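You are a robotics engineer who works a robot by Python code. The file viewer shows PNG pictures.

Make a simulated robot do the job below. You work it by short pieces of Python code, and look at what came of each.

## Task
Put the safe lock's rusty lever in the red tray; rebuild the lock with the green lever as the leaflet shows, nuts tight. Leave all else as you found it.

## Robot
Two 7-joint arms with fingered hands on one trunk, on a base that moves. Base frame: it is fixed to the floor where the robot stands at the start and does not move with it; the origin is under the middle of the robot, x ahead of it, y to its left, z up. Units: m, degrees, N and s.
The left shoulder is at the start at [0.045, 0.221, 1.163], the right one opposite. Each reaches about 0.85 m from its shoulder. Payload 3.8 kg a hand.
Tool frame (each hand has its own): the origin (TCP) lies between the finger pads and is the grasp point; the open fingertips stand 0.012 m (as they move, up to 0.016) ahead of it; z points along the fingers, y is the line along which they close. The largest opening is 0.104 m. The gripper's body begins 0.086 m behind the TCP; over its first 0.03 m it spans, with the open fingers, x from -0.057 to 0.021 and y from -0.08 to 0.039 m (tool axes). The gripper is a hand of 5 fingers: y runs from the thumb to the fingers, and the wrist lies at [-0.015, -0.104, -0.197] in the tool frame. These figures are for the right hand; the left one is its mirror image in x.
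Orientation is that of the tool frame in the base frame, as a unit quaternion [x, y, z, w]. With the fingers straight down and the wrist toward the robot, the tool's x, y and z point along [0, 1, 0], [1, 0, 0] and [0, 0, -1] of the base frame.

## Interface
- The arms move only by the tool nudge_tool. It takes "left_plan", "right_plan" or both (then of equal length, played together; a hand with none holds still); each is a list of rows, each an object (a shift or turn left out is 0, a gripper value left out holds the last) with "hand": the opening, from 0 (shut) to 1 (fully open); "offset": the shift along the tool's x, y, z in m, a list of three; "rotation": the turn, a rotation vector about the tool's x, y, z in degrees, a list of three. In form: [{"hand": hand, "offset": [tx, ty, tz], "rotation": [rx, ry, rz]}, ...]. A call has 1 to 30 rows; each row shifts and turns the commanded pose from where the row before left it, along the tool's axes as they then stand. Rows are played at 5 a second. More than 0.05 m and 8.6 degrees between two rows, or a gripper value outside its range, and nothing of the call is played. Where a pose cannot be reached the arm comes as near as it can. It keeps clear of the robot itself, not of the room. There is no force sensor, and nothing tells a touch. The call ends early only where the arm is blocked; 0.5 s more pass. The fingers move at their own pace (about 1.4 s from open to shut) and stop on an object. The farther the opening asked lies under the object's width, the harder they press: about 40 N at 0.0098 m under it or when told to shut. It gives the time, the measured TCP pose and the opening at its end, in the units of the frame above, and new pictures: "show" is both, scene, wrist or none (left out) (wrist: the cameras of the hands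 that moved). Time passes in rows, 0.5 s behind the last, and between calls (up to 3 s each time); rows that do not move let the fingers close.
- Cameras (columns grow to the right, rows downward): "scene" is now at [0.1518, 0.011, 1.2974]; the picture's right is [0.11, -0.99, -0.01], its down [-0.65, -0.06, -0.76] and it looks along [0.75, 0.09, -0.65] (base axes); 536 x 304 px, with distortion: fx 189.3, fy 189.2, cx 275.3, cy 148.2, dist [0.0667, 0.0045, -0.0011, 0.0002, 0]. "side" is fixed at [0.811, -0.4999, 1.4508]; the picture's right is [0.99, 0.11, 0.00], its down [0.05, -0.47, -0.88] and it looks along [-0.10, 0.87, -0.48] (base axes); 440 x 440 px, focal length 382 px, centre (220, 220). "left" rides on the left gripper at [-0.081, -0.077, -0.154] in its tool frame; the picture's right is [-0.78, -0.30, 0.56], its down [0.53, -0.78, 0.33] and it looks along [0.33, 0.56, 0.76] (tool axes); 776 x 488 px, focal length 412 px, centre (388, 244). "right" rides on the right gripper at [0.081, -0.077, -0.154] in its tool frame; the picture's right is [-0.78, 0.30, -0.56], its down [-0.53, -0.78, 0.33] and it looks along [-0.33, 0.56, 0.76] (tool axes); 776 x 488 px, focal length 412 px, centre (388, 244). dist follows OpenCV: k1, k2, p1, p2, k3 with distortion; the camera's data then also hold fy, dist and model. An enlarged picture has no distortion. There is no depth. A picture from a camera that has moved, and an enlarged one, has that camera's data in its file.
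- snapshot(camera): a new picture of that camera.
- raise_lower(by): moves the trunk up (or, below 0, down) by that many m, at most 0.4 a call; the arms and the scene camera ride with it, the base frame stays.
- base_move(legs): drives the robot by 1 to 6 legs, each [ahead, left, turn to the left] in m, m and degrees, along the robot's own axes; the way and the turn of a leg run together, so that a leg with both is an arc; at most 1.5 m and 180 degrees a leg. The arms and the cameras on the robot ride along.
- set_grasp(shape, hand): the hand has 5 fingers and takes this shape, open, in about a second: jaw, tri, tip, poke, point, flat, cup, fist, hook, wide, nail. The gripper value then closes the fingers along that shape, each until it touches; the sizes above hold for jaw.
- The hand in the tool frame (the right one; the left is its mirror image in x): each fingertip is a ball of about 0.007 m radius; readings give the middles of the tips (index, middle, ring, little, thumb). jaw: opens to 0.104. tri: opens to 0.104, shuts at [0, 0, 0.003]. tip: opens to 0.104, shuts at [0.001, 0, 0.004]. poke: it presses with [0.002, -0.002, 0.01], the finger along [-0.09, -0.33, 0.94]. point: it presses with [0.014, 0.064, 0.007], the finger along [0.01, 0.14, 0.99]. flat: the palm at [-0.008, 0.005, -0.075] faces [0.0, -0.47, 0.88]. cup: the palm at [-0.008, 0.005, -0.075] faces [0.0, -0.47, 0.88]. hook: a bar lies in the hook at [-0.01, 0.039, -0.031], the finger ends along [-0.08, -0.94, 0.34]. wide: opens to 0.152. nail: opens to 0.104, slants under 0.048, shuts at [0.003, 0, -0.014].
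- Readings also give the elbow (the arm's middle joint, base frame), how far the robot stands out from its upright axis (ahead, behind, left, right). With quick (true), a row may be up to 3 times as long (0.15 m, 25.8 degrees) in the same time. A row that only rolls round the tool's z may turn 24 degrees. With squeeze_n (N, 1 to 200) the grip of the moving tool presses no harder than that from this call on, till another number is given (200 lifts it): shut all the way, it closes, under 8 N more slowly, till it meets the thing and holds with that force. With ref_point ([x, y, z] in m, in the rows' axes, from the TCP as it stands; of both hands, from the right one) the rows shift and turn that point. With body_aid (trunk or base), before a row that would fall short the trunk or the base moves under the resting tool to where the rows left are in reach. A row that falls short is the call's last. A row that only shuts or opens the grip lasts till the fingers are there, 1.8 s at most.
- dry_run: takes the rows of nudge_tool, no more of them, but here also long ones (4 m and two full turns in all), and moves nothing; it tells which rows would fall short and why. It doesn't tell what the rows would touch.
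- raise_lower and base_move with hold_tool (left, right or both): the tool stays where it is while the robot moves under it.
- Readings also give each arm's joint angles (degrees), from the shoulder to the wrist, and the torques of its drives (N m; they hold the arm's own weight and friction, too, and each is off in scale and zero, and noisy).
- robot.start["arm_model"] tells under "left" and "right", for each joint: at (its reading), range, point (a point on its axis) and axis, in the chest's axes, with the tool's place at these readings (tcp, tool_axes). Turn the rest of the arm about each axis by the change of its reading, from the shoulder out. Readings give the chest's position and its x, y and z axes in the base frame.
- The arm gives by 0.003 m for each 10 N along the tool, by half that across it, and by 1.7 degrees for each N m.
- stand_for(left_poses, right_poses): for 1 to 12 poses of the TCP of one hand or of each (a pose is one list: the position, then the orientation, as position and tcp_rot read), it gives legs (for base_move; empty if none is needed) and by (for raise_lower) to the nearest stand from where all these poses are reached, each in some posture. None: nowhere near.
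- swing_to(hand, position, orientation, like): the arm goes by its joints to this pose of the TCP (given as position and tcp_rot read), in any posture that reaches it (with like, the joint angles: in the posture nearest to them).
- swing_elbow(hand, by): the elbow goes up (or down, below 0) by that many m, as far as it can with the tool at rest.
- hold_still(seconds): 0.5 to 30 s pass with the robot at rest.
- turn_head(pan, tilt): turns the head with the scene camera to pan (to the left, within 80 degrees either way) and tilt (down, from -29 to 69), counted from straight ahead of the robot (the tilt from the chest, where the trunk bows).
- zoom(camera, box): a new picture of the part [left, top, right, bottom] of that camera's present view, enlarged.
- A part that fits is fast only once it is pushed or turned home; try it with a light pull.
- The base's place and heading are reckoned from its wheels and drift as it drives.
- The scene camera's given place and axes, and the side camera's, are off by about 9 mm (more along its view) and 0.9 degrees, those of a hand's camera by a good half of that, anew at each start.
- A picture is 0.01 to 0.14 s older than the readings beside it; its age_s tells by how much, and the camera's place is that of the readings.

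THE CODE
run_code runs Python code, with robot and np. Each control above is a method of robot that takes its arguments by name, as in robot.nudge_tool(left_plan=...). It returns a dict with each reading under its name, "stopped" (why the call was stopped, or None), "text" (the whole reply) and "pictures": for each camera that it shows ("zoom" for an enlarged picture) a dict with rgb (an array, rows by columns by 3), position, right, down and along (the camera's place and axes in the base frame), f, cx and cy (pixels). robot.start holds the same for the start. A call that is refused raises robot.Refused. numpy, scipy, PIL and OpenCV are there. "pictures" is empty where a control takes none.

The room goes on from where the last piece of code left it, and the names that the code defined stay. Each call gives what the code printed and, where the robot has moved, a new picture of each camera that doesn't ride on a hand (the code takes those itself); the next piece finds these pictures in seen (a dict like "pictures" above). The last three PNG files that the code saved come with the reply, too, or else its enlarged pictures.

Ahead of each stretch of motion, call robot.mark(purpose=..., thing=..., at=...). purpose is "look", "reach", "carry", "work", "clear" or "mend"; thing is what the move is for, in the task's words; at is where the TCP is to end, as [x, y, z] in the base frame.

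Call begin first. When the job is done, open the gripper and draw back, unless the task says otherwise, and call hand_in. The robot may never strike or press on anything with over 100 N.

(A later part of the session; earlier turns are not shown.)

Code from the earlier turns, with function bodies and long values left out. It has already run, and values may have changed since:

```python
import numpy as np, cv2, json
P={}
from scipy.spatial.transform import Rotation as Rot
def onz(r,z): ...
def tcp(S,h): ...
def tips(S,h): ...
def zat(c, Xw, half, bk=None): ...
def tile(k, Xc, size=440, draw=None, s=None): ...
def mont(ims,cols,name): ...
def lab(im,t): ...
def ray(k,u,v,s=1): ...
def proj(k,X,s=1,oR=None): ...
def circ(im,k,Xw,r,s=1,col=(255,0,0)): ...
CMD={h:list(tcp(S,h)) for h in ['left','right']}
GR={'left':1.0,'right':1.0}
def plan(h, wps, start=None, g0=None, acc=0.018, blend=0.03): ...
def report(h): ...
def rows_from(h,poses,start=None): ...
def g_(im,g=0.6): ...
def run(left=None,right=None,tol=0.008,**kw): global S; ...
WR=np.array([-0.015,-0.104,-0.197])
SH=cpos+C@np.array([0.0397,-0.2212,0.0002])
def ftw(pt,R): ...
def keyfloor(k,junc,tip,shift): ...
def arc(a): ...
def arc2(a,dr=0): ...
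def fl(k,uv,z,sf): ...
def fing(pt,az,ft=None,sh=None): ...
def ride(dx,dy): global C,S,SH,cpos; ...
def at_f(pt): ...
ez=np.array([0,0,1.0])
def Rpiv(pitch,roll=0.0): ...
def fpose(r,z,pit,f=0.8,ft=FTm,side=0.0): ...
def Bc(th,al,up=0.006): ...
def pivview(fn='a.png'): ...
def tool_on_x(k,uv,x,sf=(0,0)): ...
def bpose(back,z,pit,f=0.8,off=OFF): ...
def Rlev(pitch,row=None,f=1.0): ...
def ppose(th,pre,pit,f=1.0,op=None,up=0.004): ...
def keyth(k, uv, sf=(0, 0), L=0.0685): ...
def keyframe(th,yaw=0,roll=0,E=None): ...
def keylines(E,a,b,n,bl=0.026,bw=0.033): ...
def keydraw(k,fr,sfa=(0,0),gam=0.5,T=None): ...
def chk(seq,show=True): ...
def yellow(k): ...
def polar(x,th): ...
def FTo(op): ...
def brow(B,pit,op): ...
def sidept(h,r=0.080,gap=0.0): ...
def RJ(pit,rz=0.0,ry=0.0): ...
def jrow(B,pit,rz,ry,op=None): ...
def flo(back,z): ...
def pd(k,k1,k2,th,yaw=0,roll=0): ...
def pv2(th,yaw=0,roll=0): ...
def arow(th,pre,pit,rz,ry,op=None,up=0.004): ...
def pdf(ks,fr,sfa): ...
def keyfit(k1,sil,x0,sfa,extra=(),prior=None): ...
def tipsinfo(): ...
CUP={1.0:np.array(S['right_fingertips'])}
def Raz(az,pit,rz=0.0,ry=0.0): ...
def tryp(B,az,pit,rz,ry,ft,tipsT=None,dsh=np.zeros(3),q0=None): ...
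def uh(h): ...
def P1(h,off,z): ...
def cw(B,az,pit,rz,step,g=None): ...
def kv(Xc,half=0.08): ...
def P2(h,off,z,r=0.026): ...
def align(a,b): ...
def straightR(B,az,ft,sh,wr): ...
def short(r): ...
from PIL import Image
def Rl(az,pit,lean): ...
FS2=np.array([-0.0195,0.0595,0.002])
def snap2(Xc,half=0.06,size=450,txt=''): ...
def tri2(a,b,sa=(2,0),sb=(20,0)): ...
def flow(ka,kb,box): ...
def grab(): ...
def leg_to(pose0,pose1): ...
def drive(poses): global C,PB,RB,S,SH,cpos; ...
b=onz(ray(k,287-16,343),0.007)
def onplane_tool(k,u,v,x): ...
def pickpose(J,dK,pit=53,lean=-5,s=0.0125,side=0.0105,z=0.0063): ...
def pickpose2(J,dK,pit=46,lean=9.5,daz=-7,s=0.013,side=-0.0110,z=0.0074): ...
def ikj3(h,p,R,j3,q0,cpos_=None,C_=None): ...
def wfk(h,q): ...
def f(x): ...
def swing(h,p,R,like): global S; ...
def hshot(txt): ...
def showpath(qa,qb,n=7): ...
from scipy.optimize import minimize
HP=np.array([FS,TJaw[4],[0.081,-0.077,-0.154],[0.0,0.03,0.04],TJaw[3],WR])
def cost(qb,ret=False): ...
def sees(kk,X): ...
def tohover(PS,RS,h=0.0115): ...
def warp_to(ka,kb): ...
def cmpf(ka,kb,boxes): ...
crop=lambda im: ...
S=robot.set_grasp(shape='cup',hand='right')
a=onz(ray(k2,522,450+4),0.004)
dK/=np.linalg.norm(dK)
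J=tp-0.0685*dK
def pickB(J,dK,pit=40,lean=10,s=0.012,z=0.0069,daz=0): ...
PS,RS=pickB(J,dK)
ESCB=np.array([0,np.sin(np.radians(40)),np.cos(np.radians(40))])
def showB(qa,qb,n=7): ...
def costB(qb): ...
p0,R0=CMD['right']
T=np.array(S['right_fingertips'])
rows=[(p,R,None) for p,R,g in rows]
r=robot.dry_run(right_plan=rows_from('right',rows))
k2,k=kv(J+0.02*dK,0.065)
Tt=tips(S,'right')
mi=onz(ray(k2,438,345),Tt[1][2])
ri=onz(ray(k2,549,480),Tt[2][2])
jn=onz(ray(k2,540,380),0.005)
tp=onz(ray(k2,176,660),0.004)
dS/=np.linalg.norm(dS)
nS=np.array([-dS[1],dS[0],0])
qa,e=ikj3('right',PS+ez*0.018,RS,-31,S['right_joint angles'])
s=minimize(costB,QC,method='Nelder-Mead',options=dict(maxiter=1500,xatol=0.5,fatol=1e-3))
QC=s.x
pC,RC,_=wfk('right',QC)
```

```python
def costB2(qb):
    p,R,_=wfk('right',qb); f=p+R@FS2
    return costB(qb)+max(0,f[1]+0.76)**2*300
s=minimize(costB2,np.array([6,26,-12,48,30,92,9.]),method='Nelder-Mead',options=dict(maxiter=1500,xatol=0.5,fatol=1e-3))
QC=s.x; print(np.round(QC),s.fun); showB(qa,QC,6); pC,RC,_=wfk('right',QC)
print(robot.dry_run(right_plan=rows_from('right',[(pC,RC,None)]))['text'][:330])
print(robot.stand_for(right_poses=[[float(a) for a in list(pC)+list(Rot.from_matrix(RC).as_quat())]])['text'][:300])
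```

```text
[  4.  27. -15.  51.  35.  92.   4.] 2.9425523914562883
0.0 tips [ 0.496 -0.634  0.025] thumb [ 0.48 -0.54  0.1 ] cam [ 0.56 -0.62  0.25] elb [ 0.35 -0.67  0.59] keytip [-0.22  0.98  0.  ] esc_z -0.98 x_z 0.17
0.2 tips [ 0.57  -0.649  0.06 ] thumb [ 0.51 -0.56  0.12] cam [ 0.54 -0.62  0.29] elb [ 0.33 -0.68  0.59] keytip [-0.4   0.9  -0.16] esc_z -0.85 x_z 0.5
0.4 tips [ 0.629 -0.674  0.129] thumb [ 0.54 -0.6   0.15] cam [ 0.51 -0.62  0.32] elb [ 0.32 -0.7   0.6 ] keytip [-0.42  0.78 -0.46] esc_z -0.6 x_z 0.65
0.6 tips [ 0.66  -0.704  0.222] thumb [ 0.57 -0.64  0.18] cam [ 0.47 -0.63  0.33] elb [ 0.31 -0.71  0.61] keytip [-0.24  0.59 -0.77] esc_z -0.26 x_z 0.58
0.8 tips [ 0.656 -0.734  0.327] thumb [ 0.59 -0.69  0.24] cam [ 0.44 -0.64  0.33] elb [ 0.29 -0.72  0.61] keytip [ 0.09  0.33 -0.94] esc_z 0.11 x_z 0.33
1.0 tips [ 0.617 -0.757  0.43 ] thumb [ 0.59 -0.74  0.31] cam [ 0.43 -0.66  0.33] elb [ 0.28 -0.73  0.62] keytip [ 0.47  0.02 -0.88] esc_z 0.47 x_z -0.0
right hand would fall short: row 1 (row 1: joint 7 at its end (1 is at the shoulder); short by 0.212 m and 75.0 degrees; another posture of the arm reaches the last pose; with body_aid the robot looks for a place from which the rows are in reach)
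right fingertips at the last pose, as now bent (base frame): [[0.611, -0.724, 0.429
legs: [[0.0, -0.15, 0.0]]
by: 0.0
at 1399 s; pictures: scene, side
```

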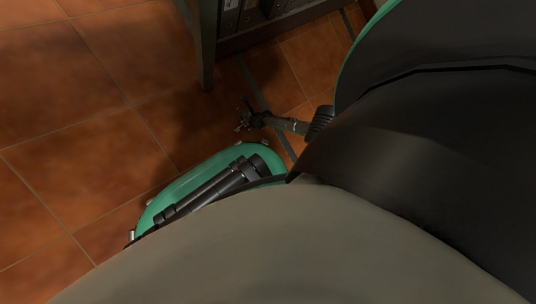

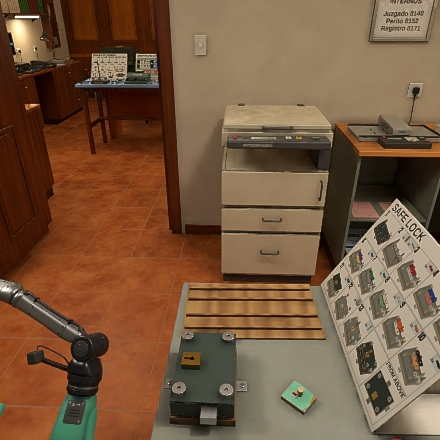

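```python
PS2=PS-0.0008*dS+0.0005*nS
QB=np.array([9,42,-27,41,80,80,10.]); pB_,RB_,_=wfk('right',QB)
ims=[]
def rshot(txt,size=450):
    p_,R_=tcp(S,'right'); kk=zat('right',p_+R_@np.array([-0.02,0.05,0.012]),0.06); im=np.ascontiguousarray(g_(tile(kk,None,size),0.55)); return lab(im,kk+' '+txt)
run(right=[(PS2+ez*z,RS,None) for z in (0.008,0.005,0.0025,0.0)],tol=0.014); tipsinfo(); print(np.round(tips(S,'right')[:3],4).tolist())
S=robot.set_grasp(shape='jaw',hand='right'); GR['right']=1.0; report('right'); tipsinfo(); print(np.round(tips(S,'right')[:3],4).tolist())
ims.append(rshot('jaw'))
robot.mark(purpose='carry',thing='key',at=[float(a) for a in pC])
run(right=[(PS2+ez*z,RS,None) for z in (0.002,0.006,0.012,0.018)]); tipsinfo()
ims.append(rshot('lift'))
try: swing('right',pC,RC,QC)
except robot.Refused as e:
    print('refused',e); swing('right',pB_,RB_,QB)
tipsinfo(); ims.append(rshot('cradle')); ims.append(snap2(tips(S,'right')[1],0.08)[0])
mont(ims,4,'a.png')
```

```text
right t=1399.8 cmd=[ 0.4975 -0.5893  0.0492] err_mm=[  2.3 -10.   -0.9] err_deg=[-2.   -0.25 -0.26] w=0.0002 q=[29.9, 14.2, -40.3, 22.6, 51.0, -6.7, 76.2] tq=[0.04, -2.63, 0.46, 0.94, -0.03, -1.06, 0.1] stopped=None
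cup 0.0002 [[0.0135, 0.0568, -0.001], [-0.0085, 0.0504, 0.0086], [-0.0318, 0.0543, 0.0018], [-0.0562, 0.0425, -0.0152], [0.0535, 0.0409, -0.0356]] spacing [0.0248 0.0246 0.032 ] L [0.2551 0.2572 0.2547 0.2371 0.2275]
[[0.5285, -0.6393, 0.0169], [0.5056, -0.6333, 0.0096], [0.4843, -0.6456, 0.0086]]
right t=1400.7 cmd=[ 0.4975 -0.5893  0.0492] err_mm=[ 1.5 -8.6 -5. ] err_deg=[-2.75  0.45  0.22] w=0.0982 q=[30.7, 13.4, -40.1, 21.0, 49.8, -7.1, 76.5] tq=[1.25, -2.69, 1.32, 1.69, 0.17, -0.31, 0.23] stopped=None
jaw 0.0982 [[0.0064, 0.0575, 0.0033], [-0.0079, 0.0527, 0.0052], [-0.0309, 0.0529, 0.0016], [-0.0458, 0.0552, -0.0179], [0.008, -0.0576, 0.0035]] spacing [0.0152 0.0233 0.0246] L [0.2582 0.2559 0.2536 0.2416 0.2071]
[[0.5209, -0.6376, 0.0081], [0.5058, -0.6361, 0.0073], [0.4839, -0.6437, 0.0064]]
right t=1402.1 cmd=[ 0.4975 -0.5893  0.0672] err_mm=[0.2 0.6 0.9] err_deg=[0.02 0.05 0.06] w=0.095 q=[20.3, 19.0, -31.9, 42.3, 30.6, -14.9, 91.6] tq=[1.33, 4.82, 2.21, 2.48, -0.04, 0.56, 0.02] stopped=None
jaw 0.095 [[0.0064, 0.0575, 0.0033], [-0.0128, 0.0619, 0.0045], [-0.0249, 0.0654, -0.0016], [-0.0433, 0.0571, -0.0189], [0.0002, -0.0595, 0.0011]] spacing [0.0197 0.014  0.0266] L [0.2582 0.261  0.2588 0.2418 0.2036]
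right t=1405.1 cmd=[ 0.6016 -0.7388  0.3725] err_mm=[ 1.5 -0.8 -0. ] err_deg=[ 0.04 -0.16  0.03] w=0.0949 q=[3.7, 26.0, -13.5, 50.9, 33.3, 92.3, 4.4] tq=[-1.04, 7.18, 4.21, 2.69, 0.05, 1.48, 0.12] stopped=None
jaw 0.0949 [[0.0064, 0.0575, 0.0033], [-0.0108, 0.059, 0.0039], [-0.0274, 0.0603, 0.0], [-0.0433, 0.0571, -0.0189], [0.0002, -0.0595, 0.0011]] spacing [0.0173 0.0171 0.0249] L [0.2582 0.2587 0.2568 0.2418 0.2036]
at 1406 s; pictures: scene, side, a.png
```

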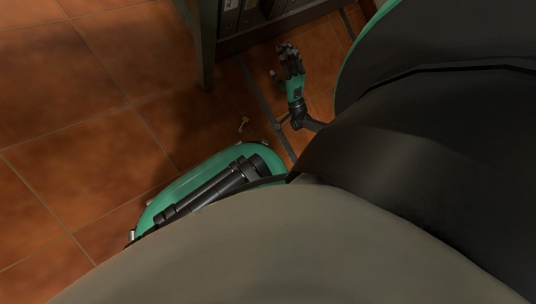

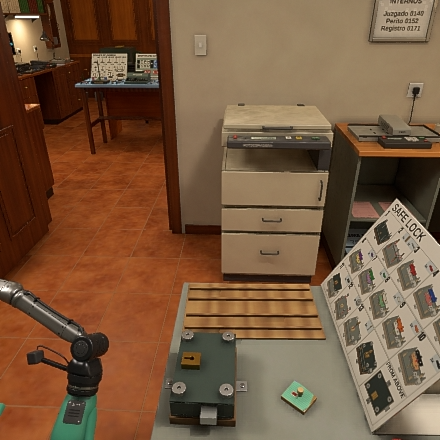

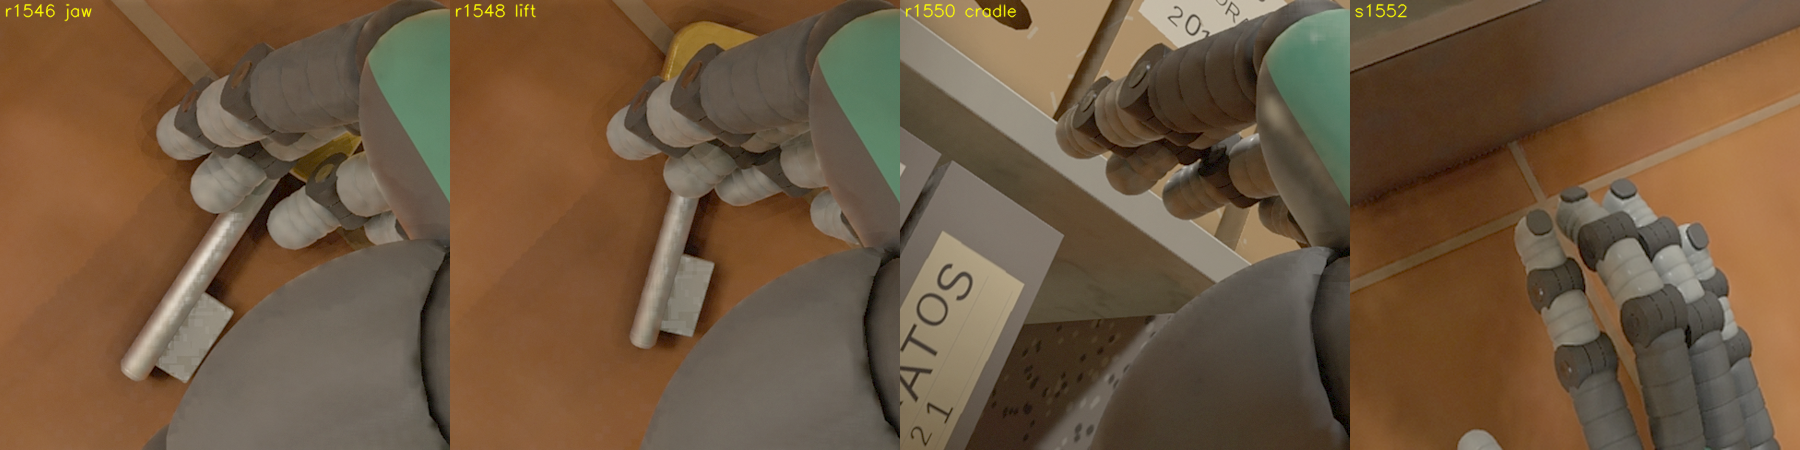

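```python
k2=zat('scene',J+0.02*dK,0.08); im=np.ascontiguousarray(g_(tile(k2,None,900),0.55)); lab(im,k2); Image.fromarray(im).save('a.png')
```

```text
at 1408 s; pictures: a.png
```

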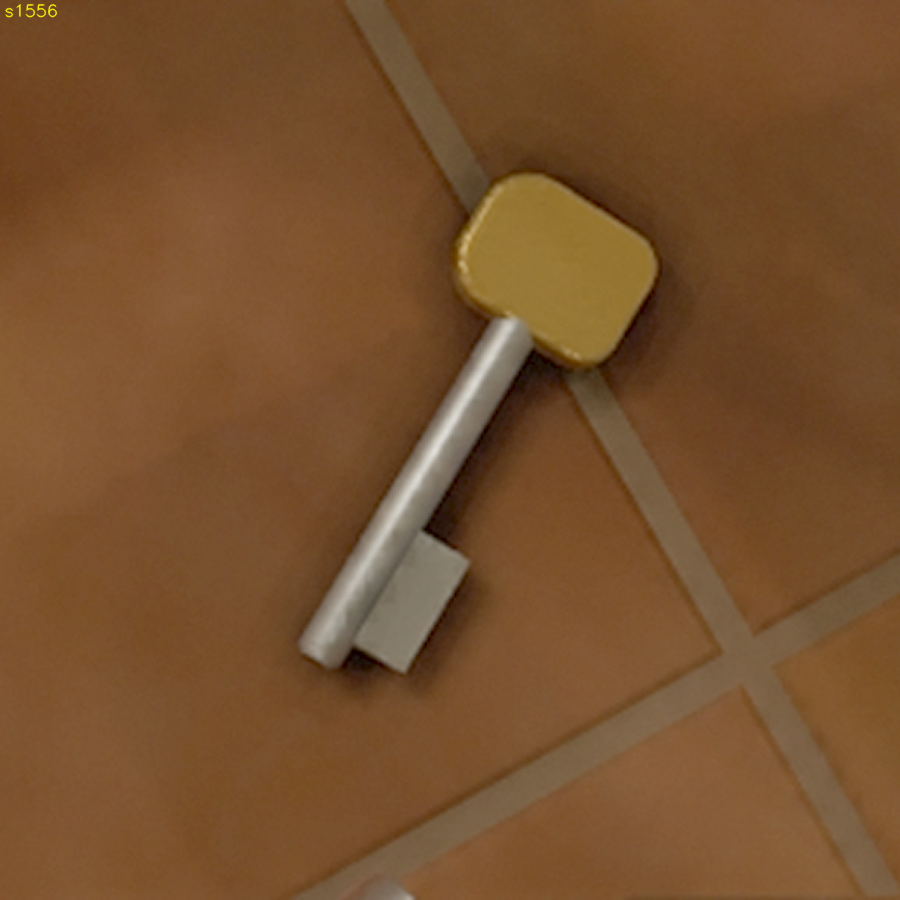

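```python
import inspect
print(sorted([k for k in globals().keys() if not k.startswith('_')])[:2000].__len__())
```

```text
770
at 1408 s; pictures: none, as the robot has not moved
```

```python
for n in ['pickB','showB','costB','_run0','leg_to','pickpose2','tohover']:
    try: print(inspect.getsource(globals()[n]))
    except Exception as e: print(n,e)
for n in ['FS','FS2','FM','FMc','FI2','FCu2','TJaw','CUP','WR','ESCB','QC','RC','pC']:
    print(n, np.round(globals()[n],4).tolist())
print(S['text'][:3000])
a,b,d=keyfloor('s1556',(513,326),(319,659),(0,-3))
k2,k=kv((a+b)/2,0.12)
print(k2,k)
```

```text
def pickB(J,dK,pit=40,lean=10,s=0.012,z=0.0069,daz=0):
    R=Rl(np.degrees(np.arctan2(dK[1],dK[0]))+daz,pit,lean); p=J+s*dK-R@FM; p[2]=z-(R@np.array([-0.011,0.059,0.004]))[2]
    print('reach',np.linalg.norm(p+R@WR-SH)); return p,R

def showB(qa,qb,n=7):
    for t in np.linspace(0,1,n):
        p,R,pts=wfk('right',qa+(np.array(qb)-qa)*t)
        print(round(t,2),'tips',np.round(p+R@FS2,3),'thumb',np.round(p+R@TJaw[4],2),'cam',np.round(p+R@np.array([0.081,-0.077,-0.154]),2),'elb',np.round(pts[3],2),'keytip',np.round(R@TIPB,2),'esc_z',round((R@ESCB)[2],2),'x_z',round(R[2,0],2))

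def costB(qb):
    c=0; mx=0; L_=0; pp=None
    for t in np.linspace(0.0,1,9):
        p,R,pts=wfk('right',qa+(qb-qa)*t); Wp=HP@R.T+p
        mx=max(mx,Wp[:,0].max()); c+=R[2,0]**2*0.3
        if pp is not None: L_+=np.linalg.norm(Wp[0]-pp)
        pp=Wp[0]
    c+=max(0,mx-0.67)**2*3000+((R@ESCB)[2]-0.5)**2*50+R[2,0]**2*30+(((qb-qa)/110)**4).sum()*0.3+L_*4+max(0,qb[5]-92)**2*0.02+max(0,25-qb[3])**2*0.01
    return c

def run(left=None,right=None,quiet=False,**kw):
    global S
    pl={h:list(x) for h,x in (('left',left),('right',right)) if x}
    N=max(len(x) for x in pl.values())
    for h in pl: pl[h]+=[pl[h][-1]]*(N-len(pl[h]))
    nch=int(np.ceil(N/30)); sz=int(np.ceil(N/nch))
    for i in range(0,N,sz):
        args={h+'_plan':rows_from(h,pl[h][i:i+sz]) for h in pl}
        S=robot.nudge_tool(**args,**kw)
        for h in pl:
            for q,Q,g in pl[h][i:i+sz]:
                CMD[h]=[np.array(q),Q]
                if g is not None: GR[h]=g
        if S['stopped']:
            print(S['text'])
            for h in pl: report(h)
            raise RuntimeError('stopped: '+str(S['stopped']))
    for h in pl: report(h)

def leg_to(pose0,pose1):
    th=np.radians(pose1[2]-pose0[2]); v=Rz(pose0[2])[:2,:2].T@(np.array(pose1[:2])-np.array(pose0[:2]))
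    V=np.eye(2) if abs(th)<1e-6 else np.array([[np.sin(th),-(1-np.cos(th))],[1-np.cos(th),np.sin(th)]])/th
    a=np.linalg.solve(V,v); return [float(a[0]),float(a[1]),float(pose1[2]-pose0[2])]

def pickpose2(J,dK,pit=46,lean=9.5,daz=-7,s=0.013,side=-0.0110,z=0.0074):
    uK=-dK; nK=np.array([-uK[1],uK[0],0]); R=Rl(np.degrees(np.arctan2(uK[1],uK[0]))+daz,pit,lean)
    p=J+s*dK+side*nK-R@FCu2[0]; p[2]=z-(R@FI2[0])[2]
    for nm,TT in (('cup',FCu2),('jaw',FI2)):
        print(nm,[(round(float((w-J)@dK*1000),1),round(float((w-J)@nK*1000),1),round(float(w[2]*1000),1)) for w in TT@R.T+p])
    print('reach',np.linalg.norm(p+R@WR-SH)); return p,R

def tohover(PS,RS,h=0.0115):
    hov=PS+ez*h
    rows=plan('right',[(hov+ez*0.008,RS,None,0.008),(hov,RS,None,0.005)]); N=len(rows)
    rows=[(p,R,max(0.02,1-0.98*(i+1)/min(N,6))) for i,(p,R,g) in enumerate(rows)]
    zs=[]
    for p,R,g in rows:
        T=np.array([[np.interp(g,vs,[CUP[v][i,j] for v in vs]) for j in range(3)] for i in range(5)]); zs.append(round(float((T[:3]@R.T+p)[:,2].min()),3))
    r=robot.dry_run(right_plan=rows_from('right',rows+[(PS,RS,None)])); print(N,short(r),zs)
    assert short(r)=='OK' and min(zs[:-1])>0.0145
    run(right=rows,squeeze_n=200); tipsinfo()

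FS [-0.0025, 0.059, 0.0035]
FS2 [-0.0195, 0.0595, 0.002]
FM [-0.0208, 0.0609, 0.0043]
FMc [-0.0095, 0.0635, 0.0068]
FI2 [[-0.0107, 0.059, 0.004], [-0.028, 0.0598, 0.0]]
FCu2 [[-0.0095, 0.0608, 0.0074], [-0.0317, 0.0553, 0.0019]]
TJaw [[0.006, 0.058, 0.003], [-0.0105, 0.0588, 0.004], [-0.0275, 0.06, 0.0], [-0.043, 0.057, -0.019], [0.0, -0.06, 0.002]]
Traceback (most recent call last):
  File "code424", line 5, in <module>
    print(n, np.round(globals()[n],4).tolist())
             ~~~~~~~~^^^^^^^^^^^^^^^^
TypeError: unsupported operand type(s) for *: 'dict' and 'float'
at 1408 s; pictures: none, as the robot has not moved
```

```python
for v in CUP: print(v,np.round(CUP[v],4).tolist())
for n in ['WR','ESCB','TIPB','QC','RC','pC','qa']:
    print(n, np.round(globals()[n],4).tolist())
print(S['text'][:3000])
a,b,d=keyfloor('s1556',(513,326),(319,659),(0,-3))
k2,k=kv((a+b)/2,0.12)
print(k2,k)
```

```text
1.0 [[0.0185, 0.0983, -0.0282], [-0.0091, 0.1098, -0.0248], [-0.0377, 0.0972, -0.0238], [-0.0638, 0.0756, -0.0386], [0.0527, 0.0407, -0.035]]
0.8 [[0.0177, 0.094, -0.0215], [-0.0087, 0.1031, -0.0159], [-0.0371, 0.0954, -0.021], [-0.0627, 0.0721, -0.0334], [0.0539, 0.0414, -0.0349]]
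0.6 [[0.0181, 0.0883, -0.0172], [-0.009, 0.098, -0.0101], [-0.0358, 0.0883, -0.0162], [-0.062, 0.069, -0.0282], [0.0539, 0.0414, -0.0349]]
0.4 [[0.016, 0.0784, -0.0102], [-0.0089, 0.0888, -0.0033], [-0.0359, 0.0809, -0.0092], [-0.0599, 0.0613, -0.0237], [0.0527, 0.041, -0.0348]]
0.2 [[0.0143, 0.0697, -0.0038], [-0.0092, 0.0768, 0.0031], [-0.034, 0.0703, -0.0032], [-0.0584, 0.0518, -0.0189], [0.0542, 0.0402, -0.0352]]
0.02 [[0.0137, 0.0563, 0.0001], [-0.0088, 0.063, 0.0072], [-0.0325, 0.0561, 0.0013], [-0.0544, 0.0403, -0.0161], [0.0522, 0.0407, -0.0352]]
WR [-0.015, -0.104, -0.197]
ESCB [0.0, 0.6428, 0.766]
TIPB [0.0, -0.766, 0.6428]
QC [3.7008, 26.8949, -15.0563, 51.4158, 34.9021, 92.3025, 3.6755]
RC [[-0.041, 0.2085, 0.9771], [0.9991, 0.0117, 0.0393], [-0.0032, 0.9779, -0.2088]]
pC [0.6016, -0.7388, 0.3725]
qa [20.384, 18.47, -31.0, 41.7272, 31.3357, -14.8231, 89.9481]
time: 1405.1
left_position: [0.4526, -0.0945, 0.681]
left_tcp_rot: [0.994, 0.057, -0.091, 0.005]
left_gripper_width: 0.0493
left_shape: tri
left_fingertips: [[-0.0091, 0.0315, 0.004], [0.0072, 0.0314, 0.0044], [0.0253, -0.0073, -0.055], [0.0359, -0.0076, -0.0616], [0.0007, -0.0324, 0.0028]]
left_joint angles: [83.4, 118.9, -59.1, 143.7, 137.9, -69.5, -71.7]
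left_joint torques: [2.95, 5.24, 6.41, -1.77, 0.85, 0.06, 0.16]
left_elbow: [0.1842, 0.0996, 0.956]
right_position: [0.6031, -0.7396, 0.3725]
right_tcp_rot: [0.537, 0.561, 0.454, 0.437]
right_gripper_width: 0.0949
right_shape: jaw
right_fingertips: [[0.0064, 0.0575, 0.0033], [-0.0108, 0.059, 0.0039], [-0.0274, 0.0603, 0.0], [-0.0433, 0.0571, -0.0189], [0.0002, -0.0595, 0.0011]]
right_joint angles: [3.7, 26.0, -13.5, 50.9, 33.3, 92.3, 4.4]
right_joint torques: [-1.04, 7.18, 4.21, 2.69, 0.05, 1.48, 0.12]
right_elbow: [0.2839, -0.7232, 0.6201]
trunk travel left (down, up): [0.0, 0.456]
robot x, y, heading: [0.1871, -0.3921, 7.4]
stands out: [0.41, 0.373, 0.562, 0.453]
chest position: [0.2977, -0.3754, 0.8901]
chest axes: [[0.8518, 0.1123, -0.5117], [-0.1307, 0.9914, 0.0], [0.5073, 0.0669, 0.8592]]
head pan, tilt: [-40.1, 61.9]
junction [ 0.5062 -0.647   0.004 ] tip [ 0.469 -0.59   0.004] len 0.068 az 123.2
[[0.6179, -0.7324, 0.4281], [0.6195, -0.7496, 0.4295], [0.6166, -0.7663, 0.4316]]
Traceback (most recent call last):
  File "code425", line 6, in <module>
    k2,k=kv((a+b)/2,0.12)
         ~~^^^^^^^^^^^^^^
  File "code358", line 7, in kv
    k=zat('right',Xc,half); im=np.ascontiguousarray(g_(tile(k,None,900),0.55)); lab(im,k)
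  File "code15", line 19, in zat
    NP[0]+=1; k=bk[0]+str(NP[0]); P[k]=zz(c,box); return k
                                       ~~^^^^^^^
  File "code2", line 3, in zz
    r=robot.zoom(camera=cam,box=box)
Refused: 1781 is not a number from 0 to 776
at 1410 s; pictures: 2582_zoom.png
```

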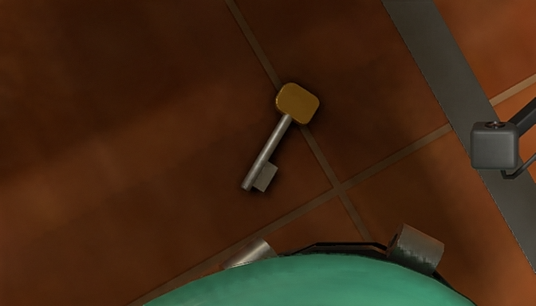

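```python
am=robot.start['arm_model']['right']
print([ (j.get('range')) for j in (am['joints'] if isinstance(am,dict) and 'joints' in am else am)] if not isinstance(am,dict) or 'joints' in am else am)
vs=sorted(CUP)
def cupat(g,i): return np.array([np.interp(g,vs,[CUP[v][i,j] for v in vs]) for j in range(3)])
from scipy.optimize import brentq
k2=zat('scene',(a+b)/2,0.07); im=np.ascontiguousarray(g_(tile(k2,None,900),0.55)); lab(im,k2); cv2.imwrite('a.png',im[:,:,::-1]); print(k2)
J=a.copy(); dK=d.copy(); BC=J-0.01275*dK
A_=cupat(1.0,2)
for pit in (30,35,40,45,50):
    B_=cupat(0.19,1)
    lean=brentq(lambda l:(Rl(0,pit,l)@(A_-B_))[2],-10,45)
    R=Rl(0,pit,lean); e=R@(B_-A_); ang=np.degrees(np.arctan2(e[1],e[0]))
    az=np.degrees(np.arctan2(dK[1],dK[0]))-90-ang
    R=Rl(az,pit,lean); p=BC-R@((A_+B_)/2); p[2]=0.0075-(R@A_)[2]
    q,er=ikj3('right',p,R,-30,qa)
    print('pit',pit,'lean',round(lean,1),'ang',round(ang,1),'az',round(az,1),'sp',round(np.linalg.norm(e),4),'reach',round(np.linalg.norm(p+R@WR-SH),4),'q',np.round(q,0),round(er,2))
    print('   mid z',[round(float((p+R@cupat(g,1))[2]*1000),1) for g in (1,.8,.6,.4,.3,.19,.1,.02)],'ring',[round(float((p+R@cupat(g,2))[2]*1000),1) for g in (1,.8,.6,.4,.2)],'little',round(float((p+R@cupat(1,3))[2]*1000),1),'index',round(float((p+R@cupat(0.4,0))[2]*1000),1))
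```

```text
{'at': [28.23, 8.17, -16.95, 132.18, 3.21, -114.6, 19.89], 'range': [[-66.0, 170.0], [-23.0, 147.0], [-147.0, 147.0], [2.0, 144.0], [-164.0, 164.0], [-115.0, 115.0], [-172.0, 172.0]], 'point': [[0.0397, -0.1521, 0.0002], [0.0397, -0.2212, 0.0002], [0.0808, -0.2336, -0.0762], [0.202, -0.2541, -0.2421], [0.2634, -0.219, -0.1592], [0.3358, -0.1501, 0.0402], [0.3741, -0.1501, 0.0007]], 'axis': [[0.0, -1.0, -0.0001], [-0.881, 0.0, -0.4732], [0.4684, -0.142, -0.8721], [0.1926, -0.9469, 0.2576], [0.3245, 0.3092, 0.8939], [0.2442, -0.9404, 0.2366], [0.6958, 0.0, -0.7182]], 'slides': [False, False, False, False, False, False, False], 'tcp': [0.4638, -0.1351, -0.1426], 'tool_axes': [[0.0001, 1.0, 0.0], [0.9923, -0.0001, 0.1235], [0.1235, 0.0, -0.9923]]}
s1562
pit 30 lean 24.4 ang -44.5 az 77.6 sp 0.0447 reach 0.6292 q [ 33.   2. -30.  11.  95.  20.  44.] 5.49
   mid z [14.3, 10.5, 8.2, 7.0, 7.2, 7.5, 9.1, 10.5] ring [7.5, 6.4, 6.3, 4.1, 5.0] little 18.3 index 27.5
pit 35 lean 19.5 ang -42.6 az 75.8 sp 0.0447 reach 0.6184 q [ 27.   8. -30.  25. -56. -14. 197.] 0.0
   mid z [11.0, 7.9, 6.1, 5.8, 6.5, 7.5, 9.7, 11.7] ring [7.5, 6.5, 7.1, 5.6, 7.4] little 21.9 index 25.1
pit 40 lean 14.1 ang -41.2 az 74.3 sp 0.0447 reach 0.6123 q [ 25.  13. -30.  32.  -9. -11. 154.] 0.0
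   mid z [7.4, 5.0, 3.8, 4.5, 5.9, 7.5, 10.3, 12.8] ring [7.5, 6.7, 7.9, 7.3, 9.9] little 25.6 index 22.2
pit 45 lean 8.4 ang -40.2 az 73.3 sp 0.0447 reach 0.6122 q [ 27.  16. -30.  33.  43. -13. 105.] 0.0
   mid z [3.6, 2.1, 1.6, 3.2, 5.2, 7.5, 10.9, 14.0] ring [7.5, 6.9, 8.7, 9.0, 12.4] little 29.1 index 19.0
pit 50 lean 2.5 ang -39.7 az 72.9 sp 0.0447 reach 0.619 q [ 32.  16. -30.  24.  78. -20.  71.] 0.0
   mid z [-0.3, -0.8, -0.7, 2.0, 4.5, 7.5, 11.5, 15.0] ring [7.5, 7.1, 9.5, 10.7, 15.0] little 32.4 index 15.5
at 1412 s; pictures: a.png
```

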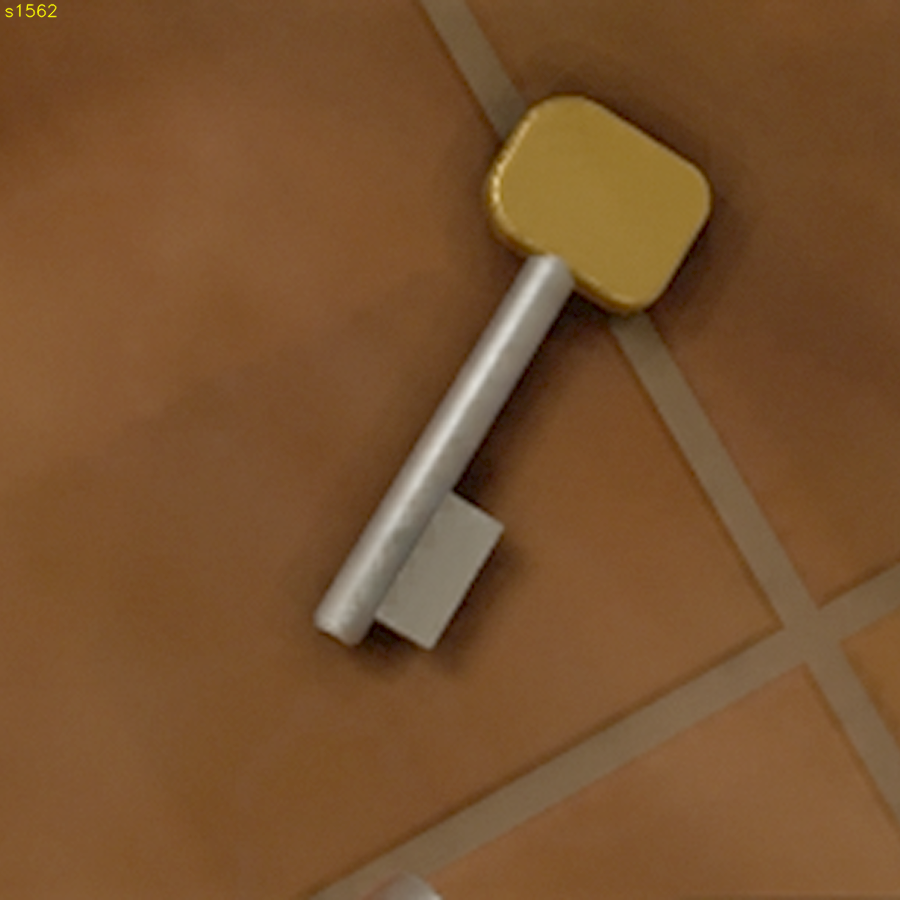

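```python
J,Tp,dK=keyfloor('s1562',(556,262),(335,636),(0,-3)); BC=J-0.01275*dK
print('bow centre from px',np.round(onz(ray('s1562',601,205+3),0.007),4),np.round(BC,4))
def bowpose(BC,dK,pit,A_,B_,z=0.0075,daz=0,dz=0):
    lean=brentq(lambda l:(Rl(0,pit,l)@(A_-B_))[2]-dz,-10,45)
    e=Rl(0,pit,lean)@(B_-A_); az=np.degrees(np.arctan2(dK[1],dK[0]))-90-np.degrees(np.arctan2(e[1],e[0]))+daz
    R=Rl(az,pit,lean); p=BC-R@((A_+B_)/2); p[2]=z-(R@A_)[2]
    print('pit',pit,'lean',round(lean,1),'az',round(az,1),'reach',round(np.linalg.norm(p+R@WR-SH),4)); return p,R
PP,RP=bowpose(BC,dK,41,cupat(1,2),cupat(0.19,1))
PLa=BC-RP@cupat(1,2); PLa[2]=0.014-(RP@cupat(1,2))[2]
print('latch reach',np.linalg.norm(PLa+RP@WR-SH))
for j3 in (-50,-40,-30,-20,-10):
    out=[]
    q0=qa
    for nm,p in (('hov',PLa+ez*0.035),('latch',PLa),('pinch',PP)):
        q,er=ikj3('right',p,RP,j3,q0); q0=q; out.append((nm,np.round(q).astype(int).tolist(),round(er,1)))
    print(j3,out)
qh,_=ikj3('right',PLa+ez*0.035,RP,-30,qa)
qn=np.array(S['right_joint angles'])
for t in np.linspace(0,1,9):
    p,R,pts=wfk('right',qn+(qh-qn)*t); T=CUP[1.0]@R.T+p
    print(round(t,2),'mid',np.round(T[1],3),'thumb',np.round(T[4],3),'cam',np.round(p+R@np.array([0.081,-0.077,-0.154]),2),'elb',np.round(pts[3],2))
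```

```text
junction [ 0.5063 -0.6479  0.004 ] tip [ 0.4687 -0.5896  0.004 ] len 0.0693 az 122.8
bow centre from px [ 0.5111 -0.6578  0.007 ] [ 0.5132 -0.6586  0.004 ]
pit 41 lean 13.0 az 73.7 reach 0.6118
latch reach 0.608569618469478
-50 [('hov', [24, 28, -50, 57, 1, -24, 168], np.float64(0.0)), ('latch', [30, 18, -50, 36, -1, -14, 166], np.float64(0.0)), ('pinch', [29, 18, -50, 33, -7, -11, 172], np.float64(0.0))]
-40 [('hov', [21, 24, -40, 57, 2, -24, 157], np.float64(0.0)), ('latch', [28, 16, -40, 36, 1, -14, 155], np.float64(0.0)), ('pinch', [27, 16, -40, 33, -2, -11, 158], np.float64(0.0))]
-30 [('hov', [18, 20, -30, 57, 3, -25, 146], np.float64(0.0)), ('latch', [26, 13, -30, 36, 3, -14, 143], np.float64(0.0)), ('pinch', [26, 13, -30, 33, 2, -11, 144], np.float64(0.0))]
-20 [('hov', [15, 15, -20, 57, 3, -25, 135], np.float64(0.0)), ('latch', [25, 10, -20, 36, 4, -15, 131], np.float64(0.0)), ('pinch', [24, 11, -20, 33, 6, -11, 130], np.float64(0.0))]
-10 [('hov', [14, 10, -10, 57, 4, -25, 123], np.float64(0.0)), ('latch', [24, 7, -10, 36, 6, -15, 119], np.float64(0.0)), ('pinch', [23, 8, -10, 33, 10, -11, 116], np.float64(0.0))]
0.0 mid [ 0.6   -0.748  0.485] thumb [ 0.573 -0.687  0.419] cam [ 0.43 -0.66  0.33] elb [ 0.28 -0.72  0.62]
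0.12 mid [ 0.649 -0.733  0.425] thumb [ 0.597 -0.664  0.389] cam [ 0.43 -0.65  0.34] elb [ 0.29 -0.72  0.62]
0.25 mid [ 0.684 -0.712  0.355] thumb [ 0.621 -0.643  0.353] cam [ 0.45 -0.64  0.36] elb [ 0.29 -0.71  0.61]
0.38 mid [ 0.7   -0.689  0.279] thumb [ 0.64  -0.626  0.311] cam [ 0.48 -0.63  0.36] elb [ 0.3  -0.71  0.61]
0.5 mid [ 0.695 -0.669  0.204] thumb [ 0.651 -0.613  0.264] cam [ 0.51 -0.63  0.36] elb [ 0.31 -0.7   0.6 ]
0.62 mid [ 0.671 -0.656  0.137] thumb [ 0.653 -0.607  0.215] cam [ 0.54 -0.62  0.34] elb [ 0.31 -0.7   0.6 ]
0.75 mid [ 0.632 -0.653  0.087] thumb [ 0.643 -0.61   0.169] cam [ 0.57 -0.62  0.32] elb [ 0.32 -0.69  0.6 ]
0.88 mid [ 0.586 -0.661  0.057] thumb [ 0.624 -0.623  0.133] cam [ 0.59 -0.63  0.3 ] elb [ 0.33 -0.69  0.59]
1.0 mid [ 0.539 -0.677  0.048] thumb [ 0.598 -0.647  0.114] cam [ 0.59 -0.63  0.28] elb [ 0.33 -0.68  0.59]
at 1412 s; pictures: none, as the robot has not moved
```

```python
HOV=PLa+ez*0.03
robot.mark(purpose='mend',thing='key',at=[float(x) for x in PLa])
S=robot.set_grasp(shape='cup',hand='right'); GR['right']=1.0
qh,_=ikj3('right',HOV,RP,-22,qh)
swing('right',HOV,RP,qh); tipsinfo()
k2,k=kv(BC,0.07); print(k2,k)
```

```text
right t=1415.7 cmd=[ 0.5635 -0.5806  0.0971] err_mm=[ 0.4 -0.   0.6] err_deg=[0.07 0.22 0.13] w=0.0597 q=[16.3, 15.2, -20.8, 54.7, 4.0, -23.9, 134.9] tq=[1.05, 3.93, 2.1, 3.91, -0.18, 0.44, 0.07] stopped=None
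cup 0.0597 [[0.0189, 0.0999, -0.0278], [-0.0097, 0.1096, -0.0234], [-0.0379, 0.1005, -0.0275], [-0.0636, 0.0772, -0.0399], [0.0535, 0.0407, -0.0333]] spacing [0.0305 0.0299 0.0368] L [0.2671 0.2753 0.2666 0.2447 0.229 ]
[[0.5651, -0.6784, 0.0584], [0.5391, -0.6755, 0.0426], [0.5119, -0.6633, 0.0452]]
s1564 r1566
at 1416 s; pictures: scene, side, a.png
```

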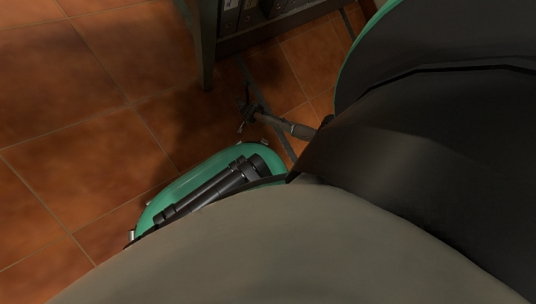

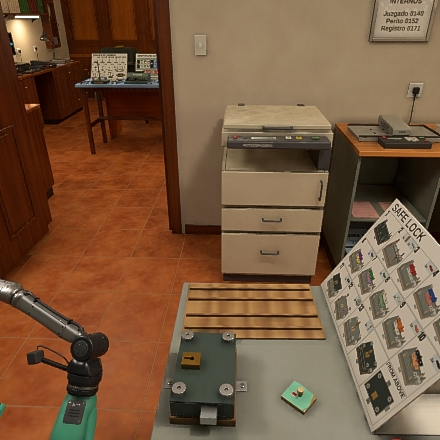

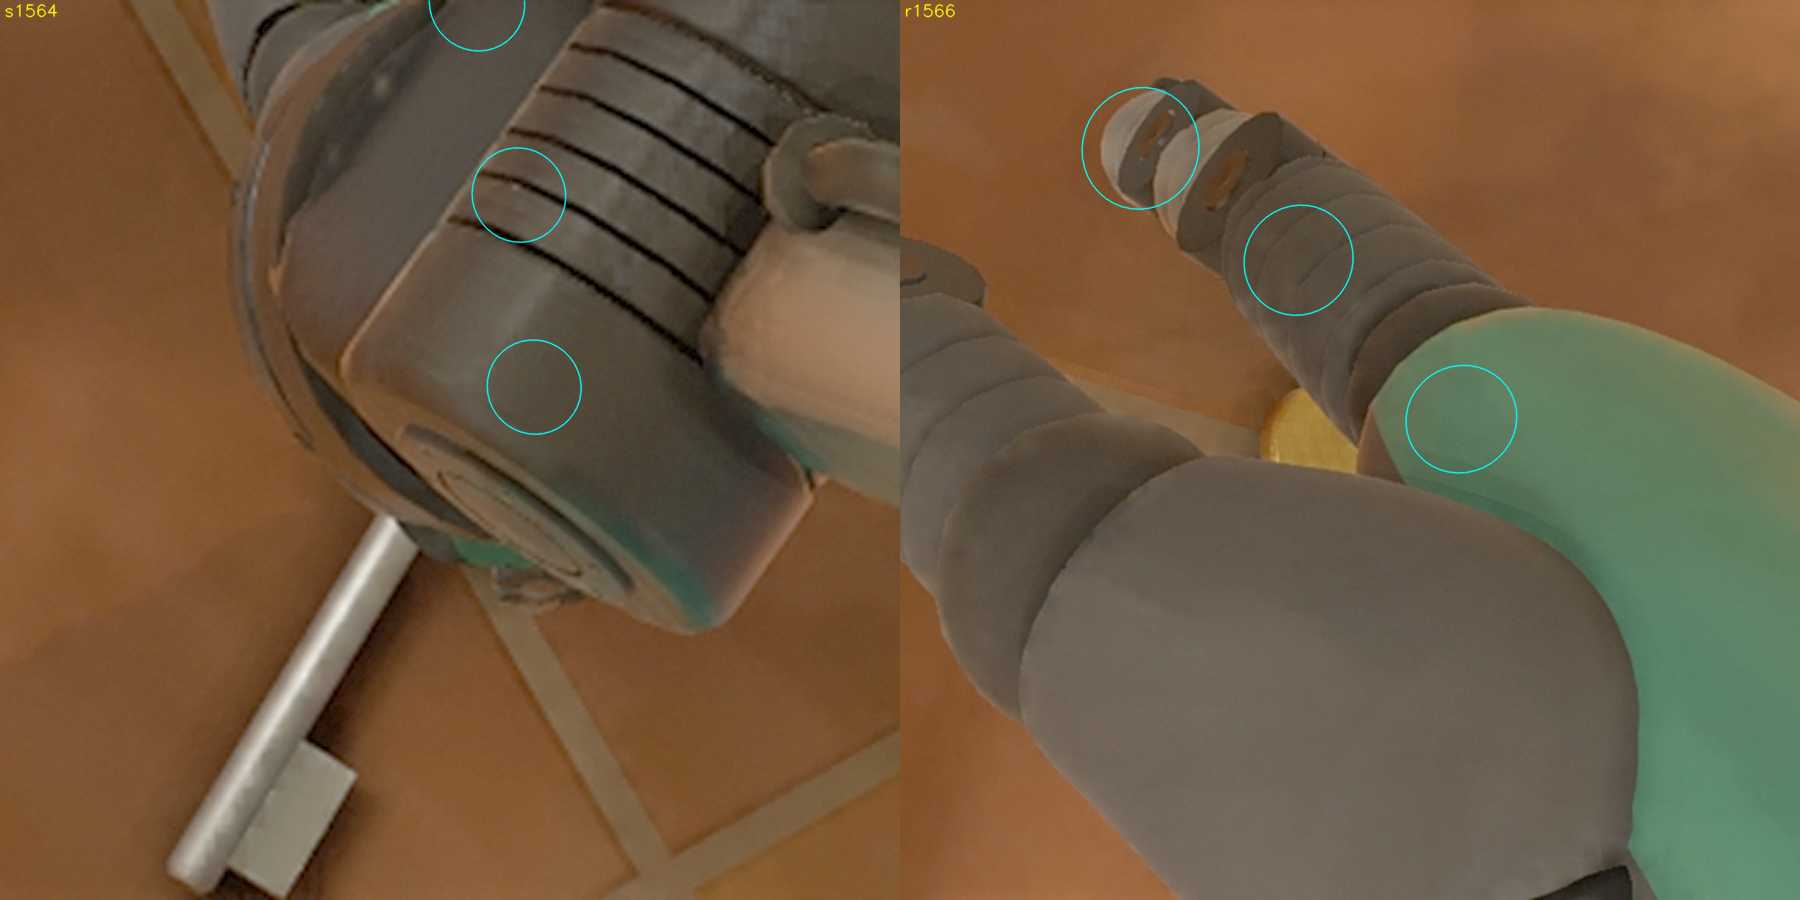

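```python
def keyoutline(J,dK,zt=0.007):
    n=np.array([-dK[1],dK[0],0]); pts=[]; r=0.008
    for (cs,cn,a0) in ((-r,0.016-r,0),(-0.0255+r,0.016-r,90),(-0.0255+r,-0.016+r,180),(-r,-0.016+r,270)):
        for t in np.radians(np.linspace(a0,a0+90,7)):
            w=J+(cs+r*np.cos(t))*dK+(cn+r*np.sin(t))*n; w[2]=zt-0.001; pts.append(w)
    sh=[J+0.004*n,J+0.004*n+0.0685*dK,J-0.004*n+0.0685*dK,J-0.004*n]
    bit=[J+0.004*n+0.0405*dK,J+0.014*n+0.0405*dK,J+0.014*n+0.0635*dK,J+0.004*n+0.0635*dK]
    return [pts,sh,bit]
def drawkey(im,k,J,dK):
    for poly in keyoutline(J,dK):
        uv=np.array([proj(k,w)[:2] for w in poly]); cv2.polylines(im,[np.round(uv*16).astype(np.int32)],True,(255,0,255),1,cv2.LINE_AA,4)
ims=[]
for kk in (k2,k):
    im=np.ascontiguousarray(g_(P[kk]['rgb'],0.55)); drawkey(im,kk,J,dK); ims.append(im)
mont(ims,2,'a.png')
```

```text
at 1416 s; pictures: a.png
```

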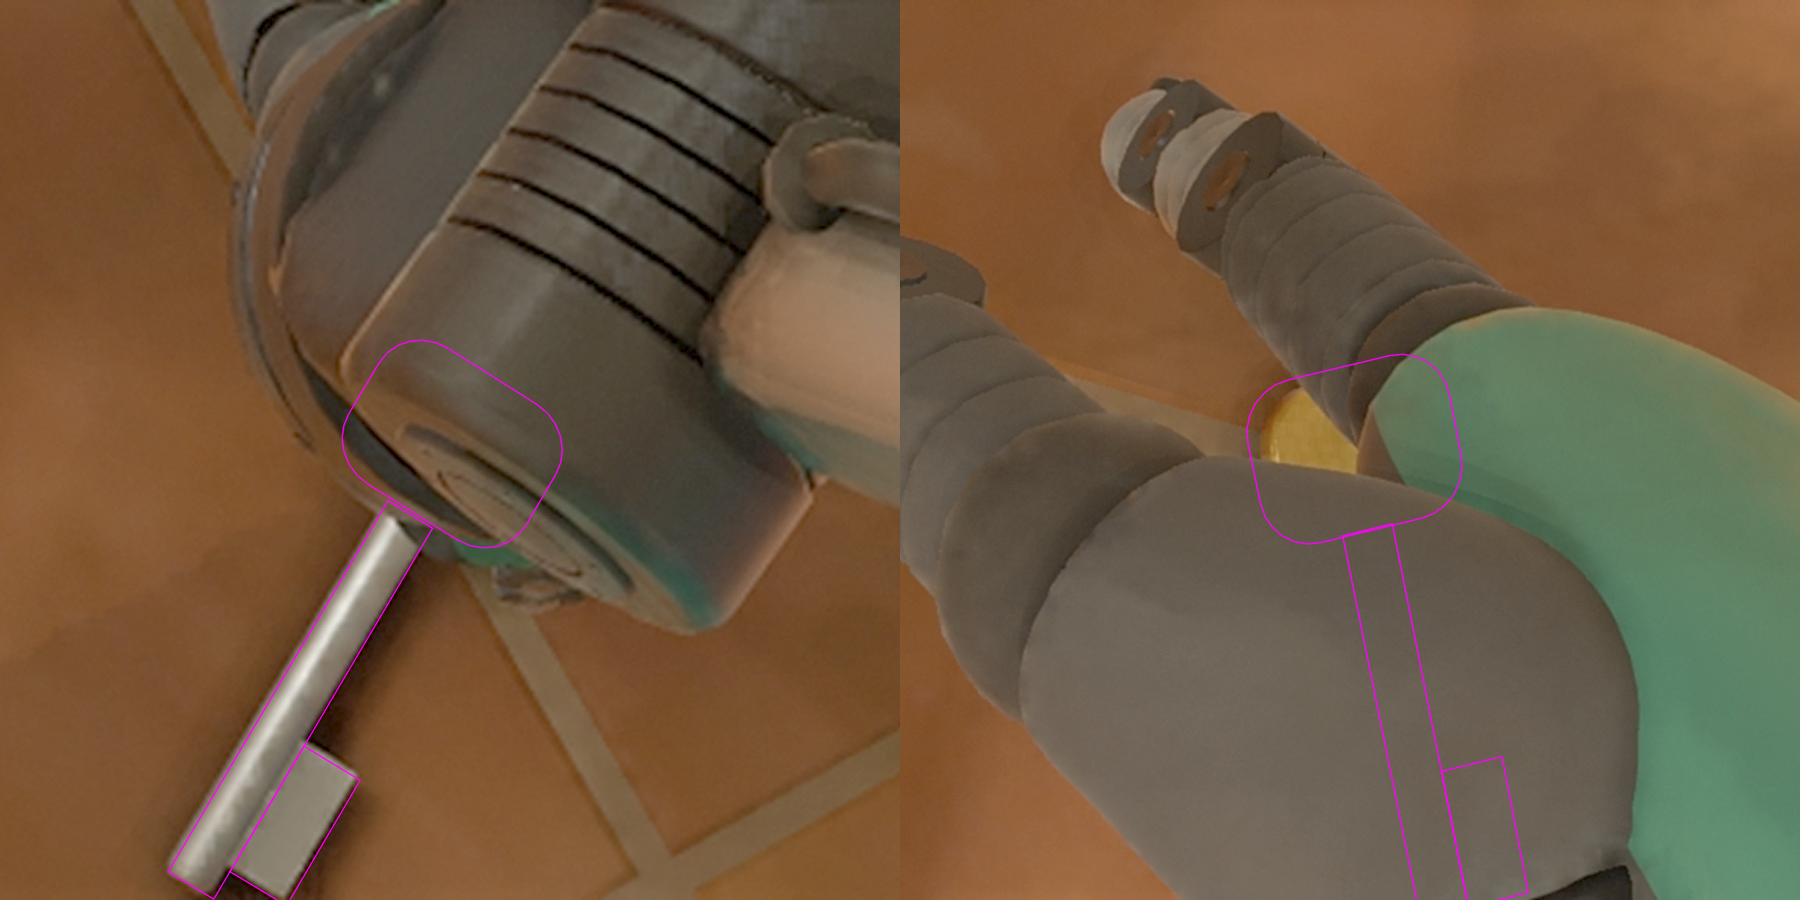

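```python
nK=np.array([-dK[1],dK[0],0]); BC=BC+0.0017*nK; J=J+0.0017*nK
A0=np.array([-0.0378,0.100,-0.027])
PLa=BC-RP@A0; PLa[2]=0.0132-(RP@A0)[2]
rows=plan('right',[(PLa+ez*0.004,RP,None,0.012),(PLa,RP,None,0.003)])
r=robot.dry_run(right_plan=rows_from('right',rows)); print(len(rows),short(r)); assert short(r)=='OK'
run(right=rows); tipsinfo(); print(np.round(tips(S,'right')[:4],4).tolist())
run(right=[(PLa,RP,0.8),(PLa,RP,0.6)]); tipsinfo(); print(np.round(tips(S,'right')[:4],4).tolist())
t=np.array(S['right_fingertips'])
if t[2,1]>0.095:
    run(right=[(PLa,RP,0.4),(PLa,RP,0.2),(PLa,RP,0.04)]); tipsinfo(); print(np.round(tips(S,'right')[:4],4).tolist())
def kv2(Xc,half=0.07):
    T=tips(S,'right'); ims=[]; ks=[]
    for c in ('scene','right'):
        kk=zat(c,Xc,half); im=np.ascontiguousarray(g_(tile(kk,None,900),0.55)); lab(im,kk); drawkey(im,kk,J,dK)
        for i in (0,1,2): circ(im,kk,T[i],0.007,1,(0,255,255))
        ims.append(im); ks.append(kk)
    mont(ims,2,'a.png'); return ks
print(kv2(BC+dK*0.02))
```

```text
4 OK
right t=1416.9 cmd=[ 0.5635 -0.5775  0.0658] err_mm=[-0.4  0.8  0.7] err_deg=[0.04 0.14 0.35] w=0.0597 q=[25.1, 10.6, -21.6, 35.8, 3.9, -14.7, 133.0] tq=[1.78, 2.24, 2.57, 3.32, -0.34, 0.29, 0.02] stopped=None
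cup 0.0597 [[0.0189, 0.0999, -0.0278], [-0.0097, 0.1096, -0.0234], [-0.0379, 0.1005, -0.0275], [-0.0636, 0.0772, -0.0399], [0.0535, 0.0407, -0.0333]] spacing [0.0305 0.0299 0.0368] L [0.2671 0.2753 0.2666 0.2447 0.229 ]
[[0.5647, -0.6745, 0.0273], [0.5387, -0.6717, 0.0115], [0.5115, -0.6596, 0.014], [0.4847, -0.6422, 0.0323]]
right t=1418.4 cmd=[ 0.5635 -0.5775  0.0658] err_mm=[ 0.  -2.6  0.9] err_deg=[-0.89  0.8   0.19] w=0.034 q=[24.7, 10.3, -20.6, 36.7, 1.8, -16.4, 133.7] tq=[2.27, 0.58, 1.47, 2.65, 0.05, 0.75, 0.14] stopped=None
cup 0.034 [[0.0177, 0.0874, -0.016], [-0.0101, 0.0955, -0.01], [-0.0356, 0.0914, -0.0167], [-0.0623, 0.0666, -0.029], [0.0526, 0.0411, -0.0352]] spacing [0.0296 0.0267 0.0385] L [0.2655 0.2735 0.2667 0.2441 0.2276]
[[0.5681, -0.6618, 0.0278], [0.5434, -0.6572, 0.0122], [0.5175, -0.6511, 0.0143], [0.4902, -0.6318, 0.0332]]
['s1568', 'r1570']
at 1418 s; pictures: scene, side, a.png
```

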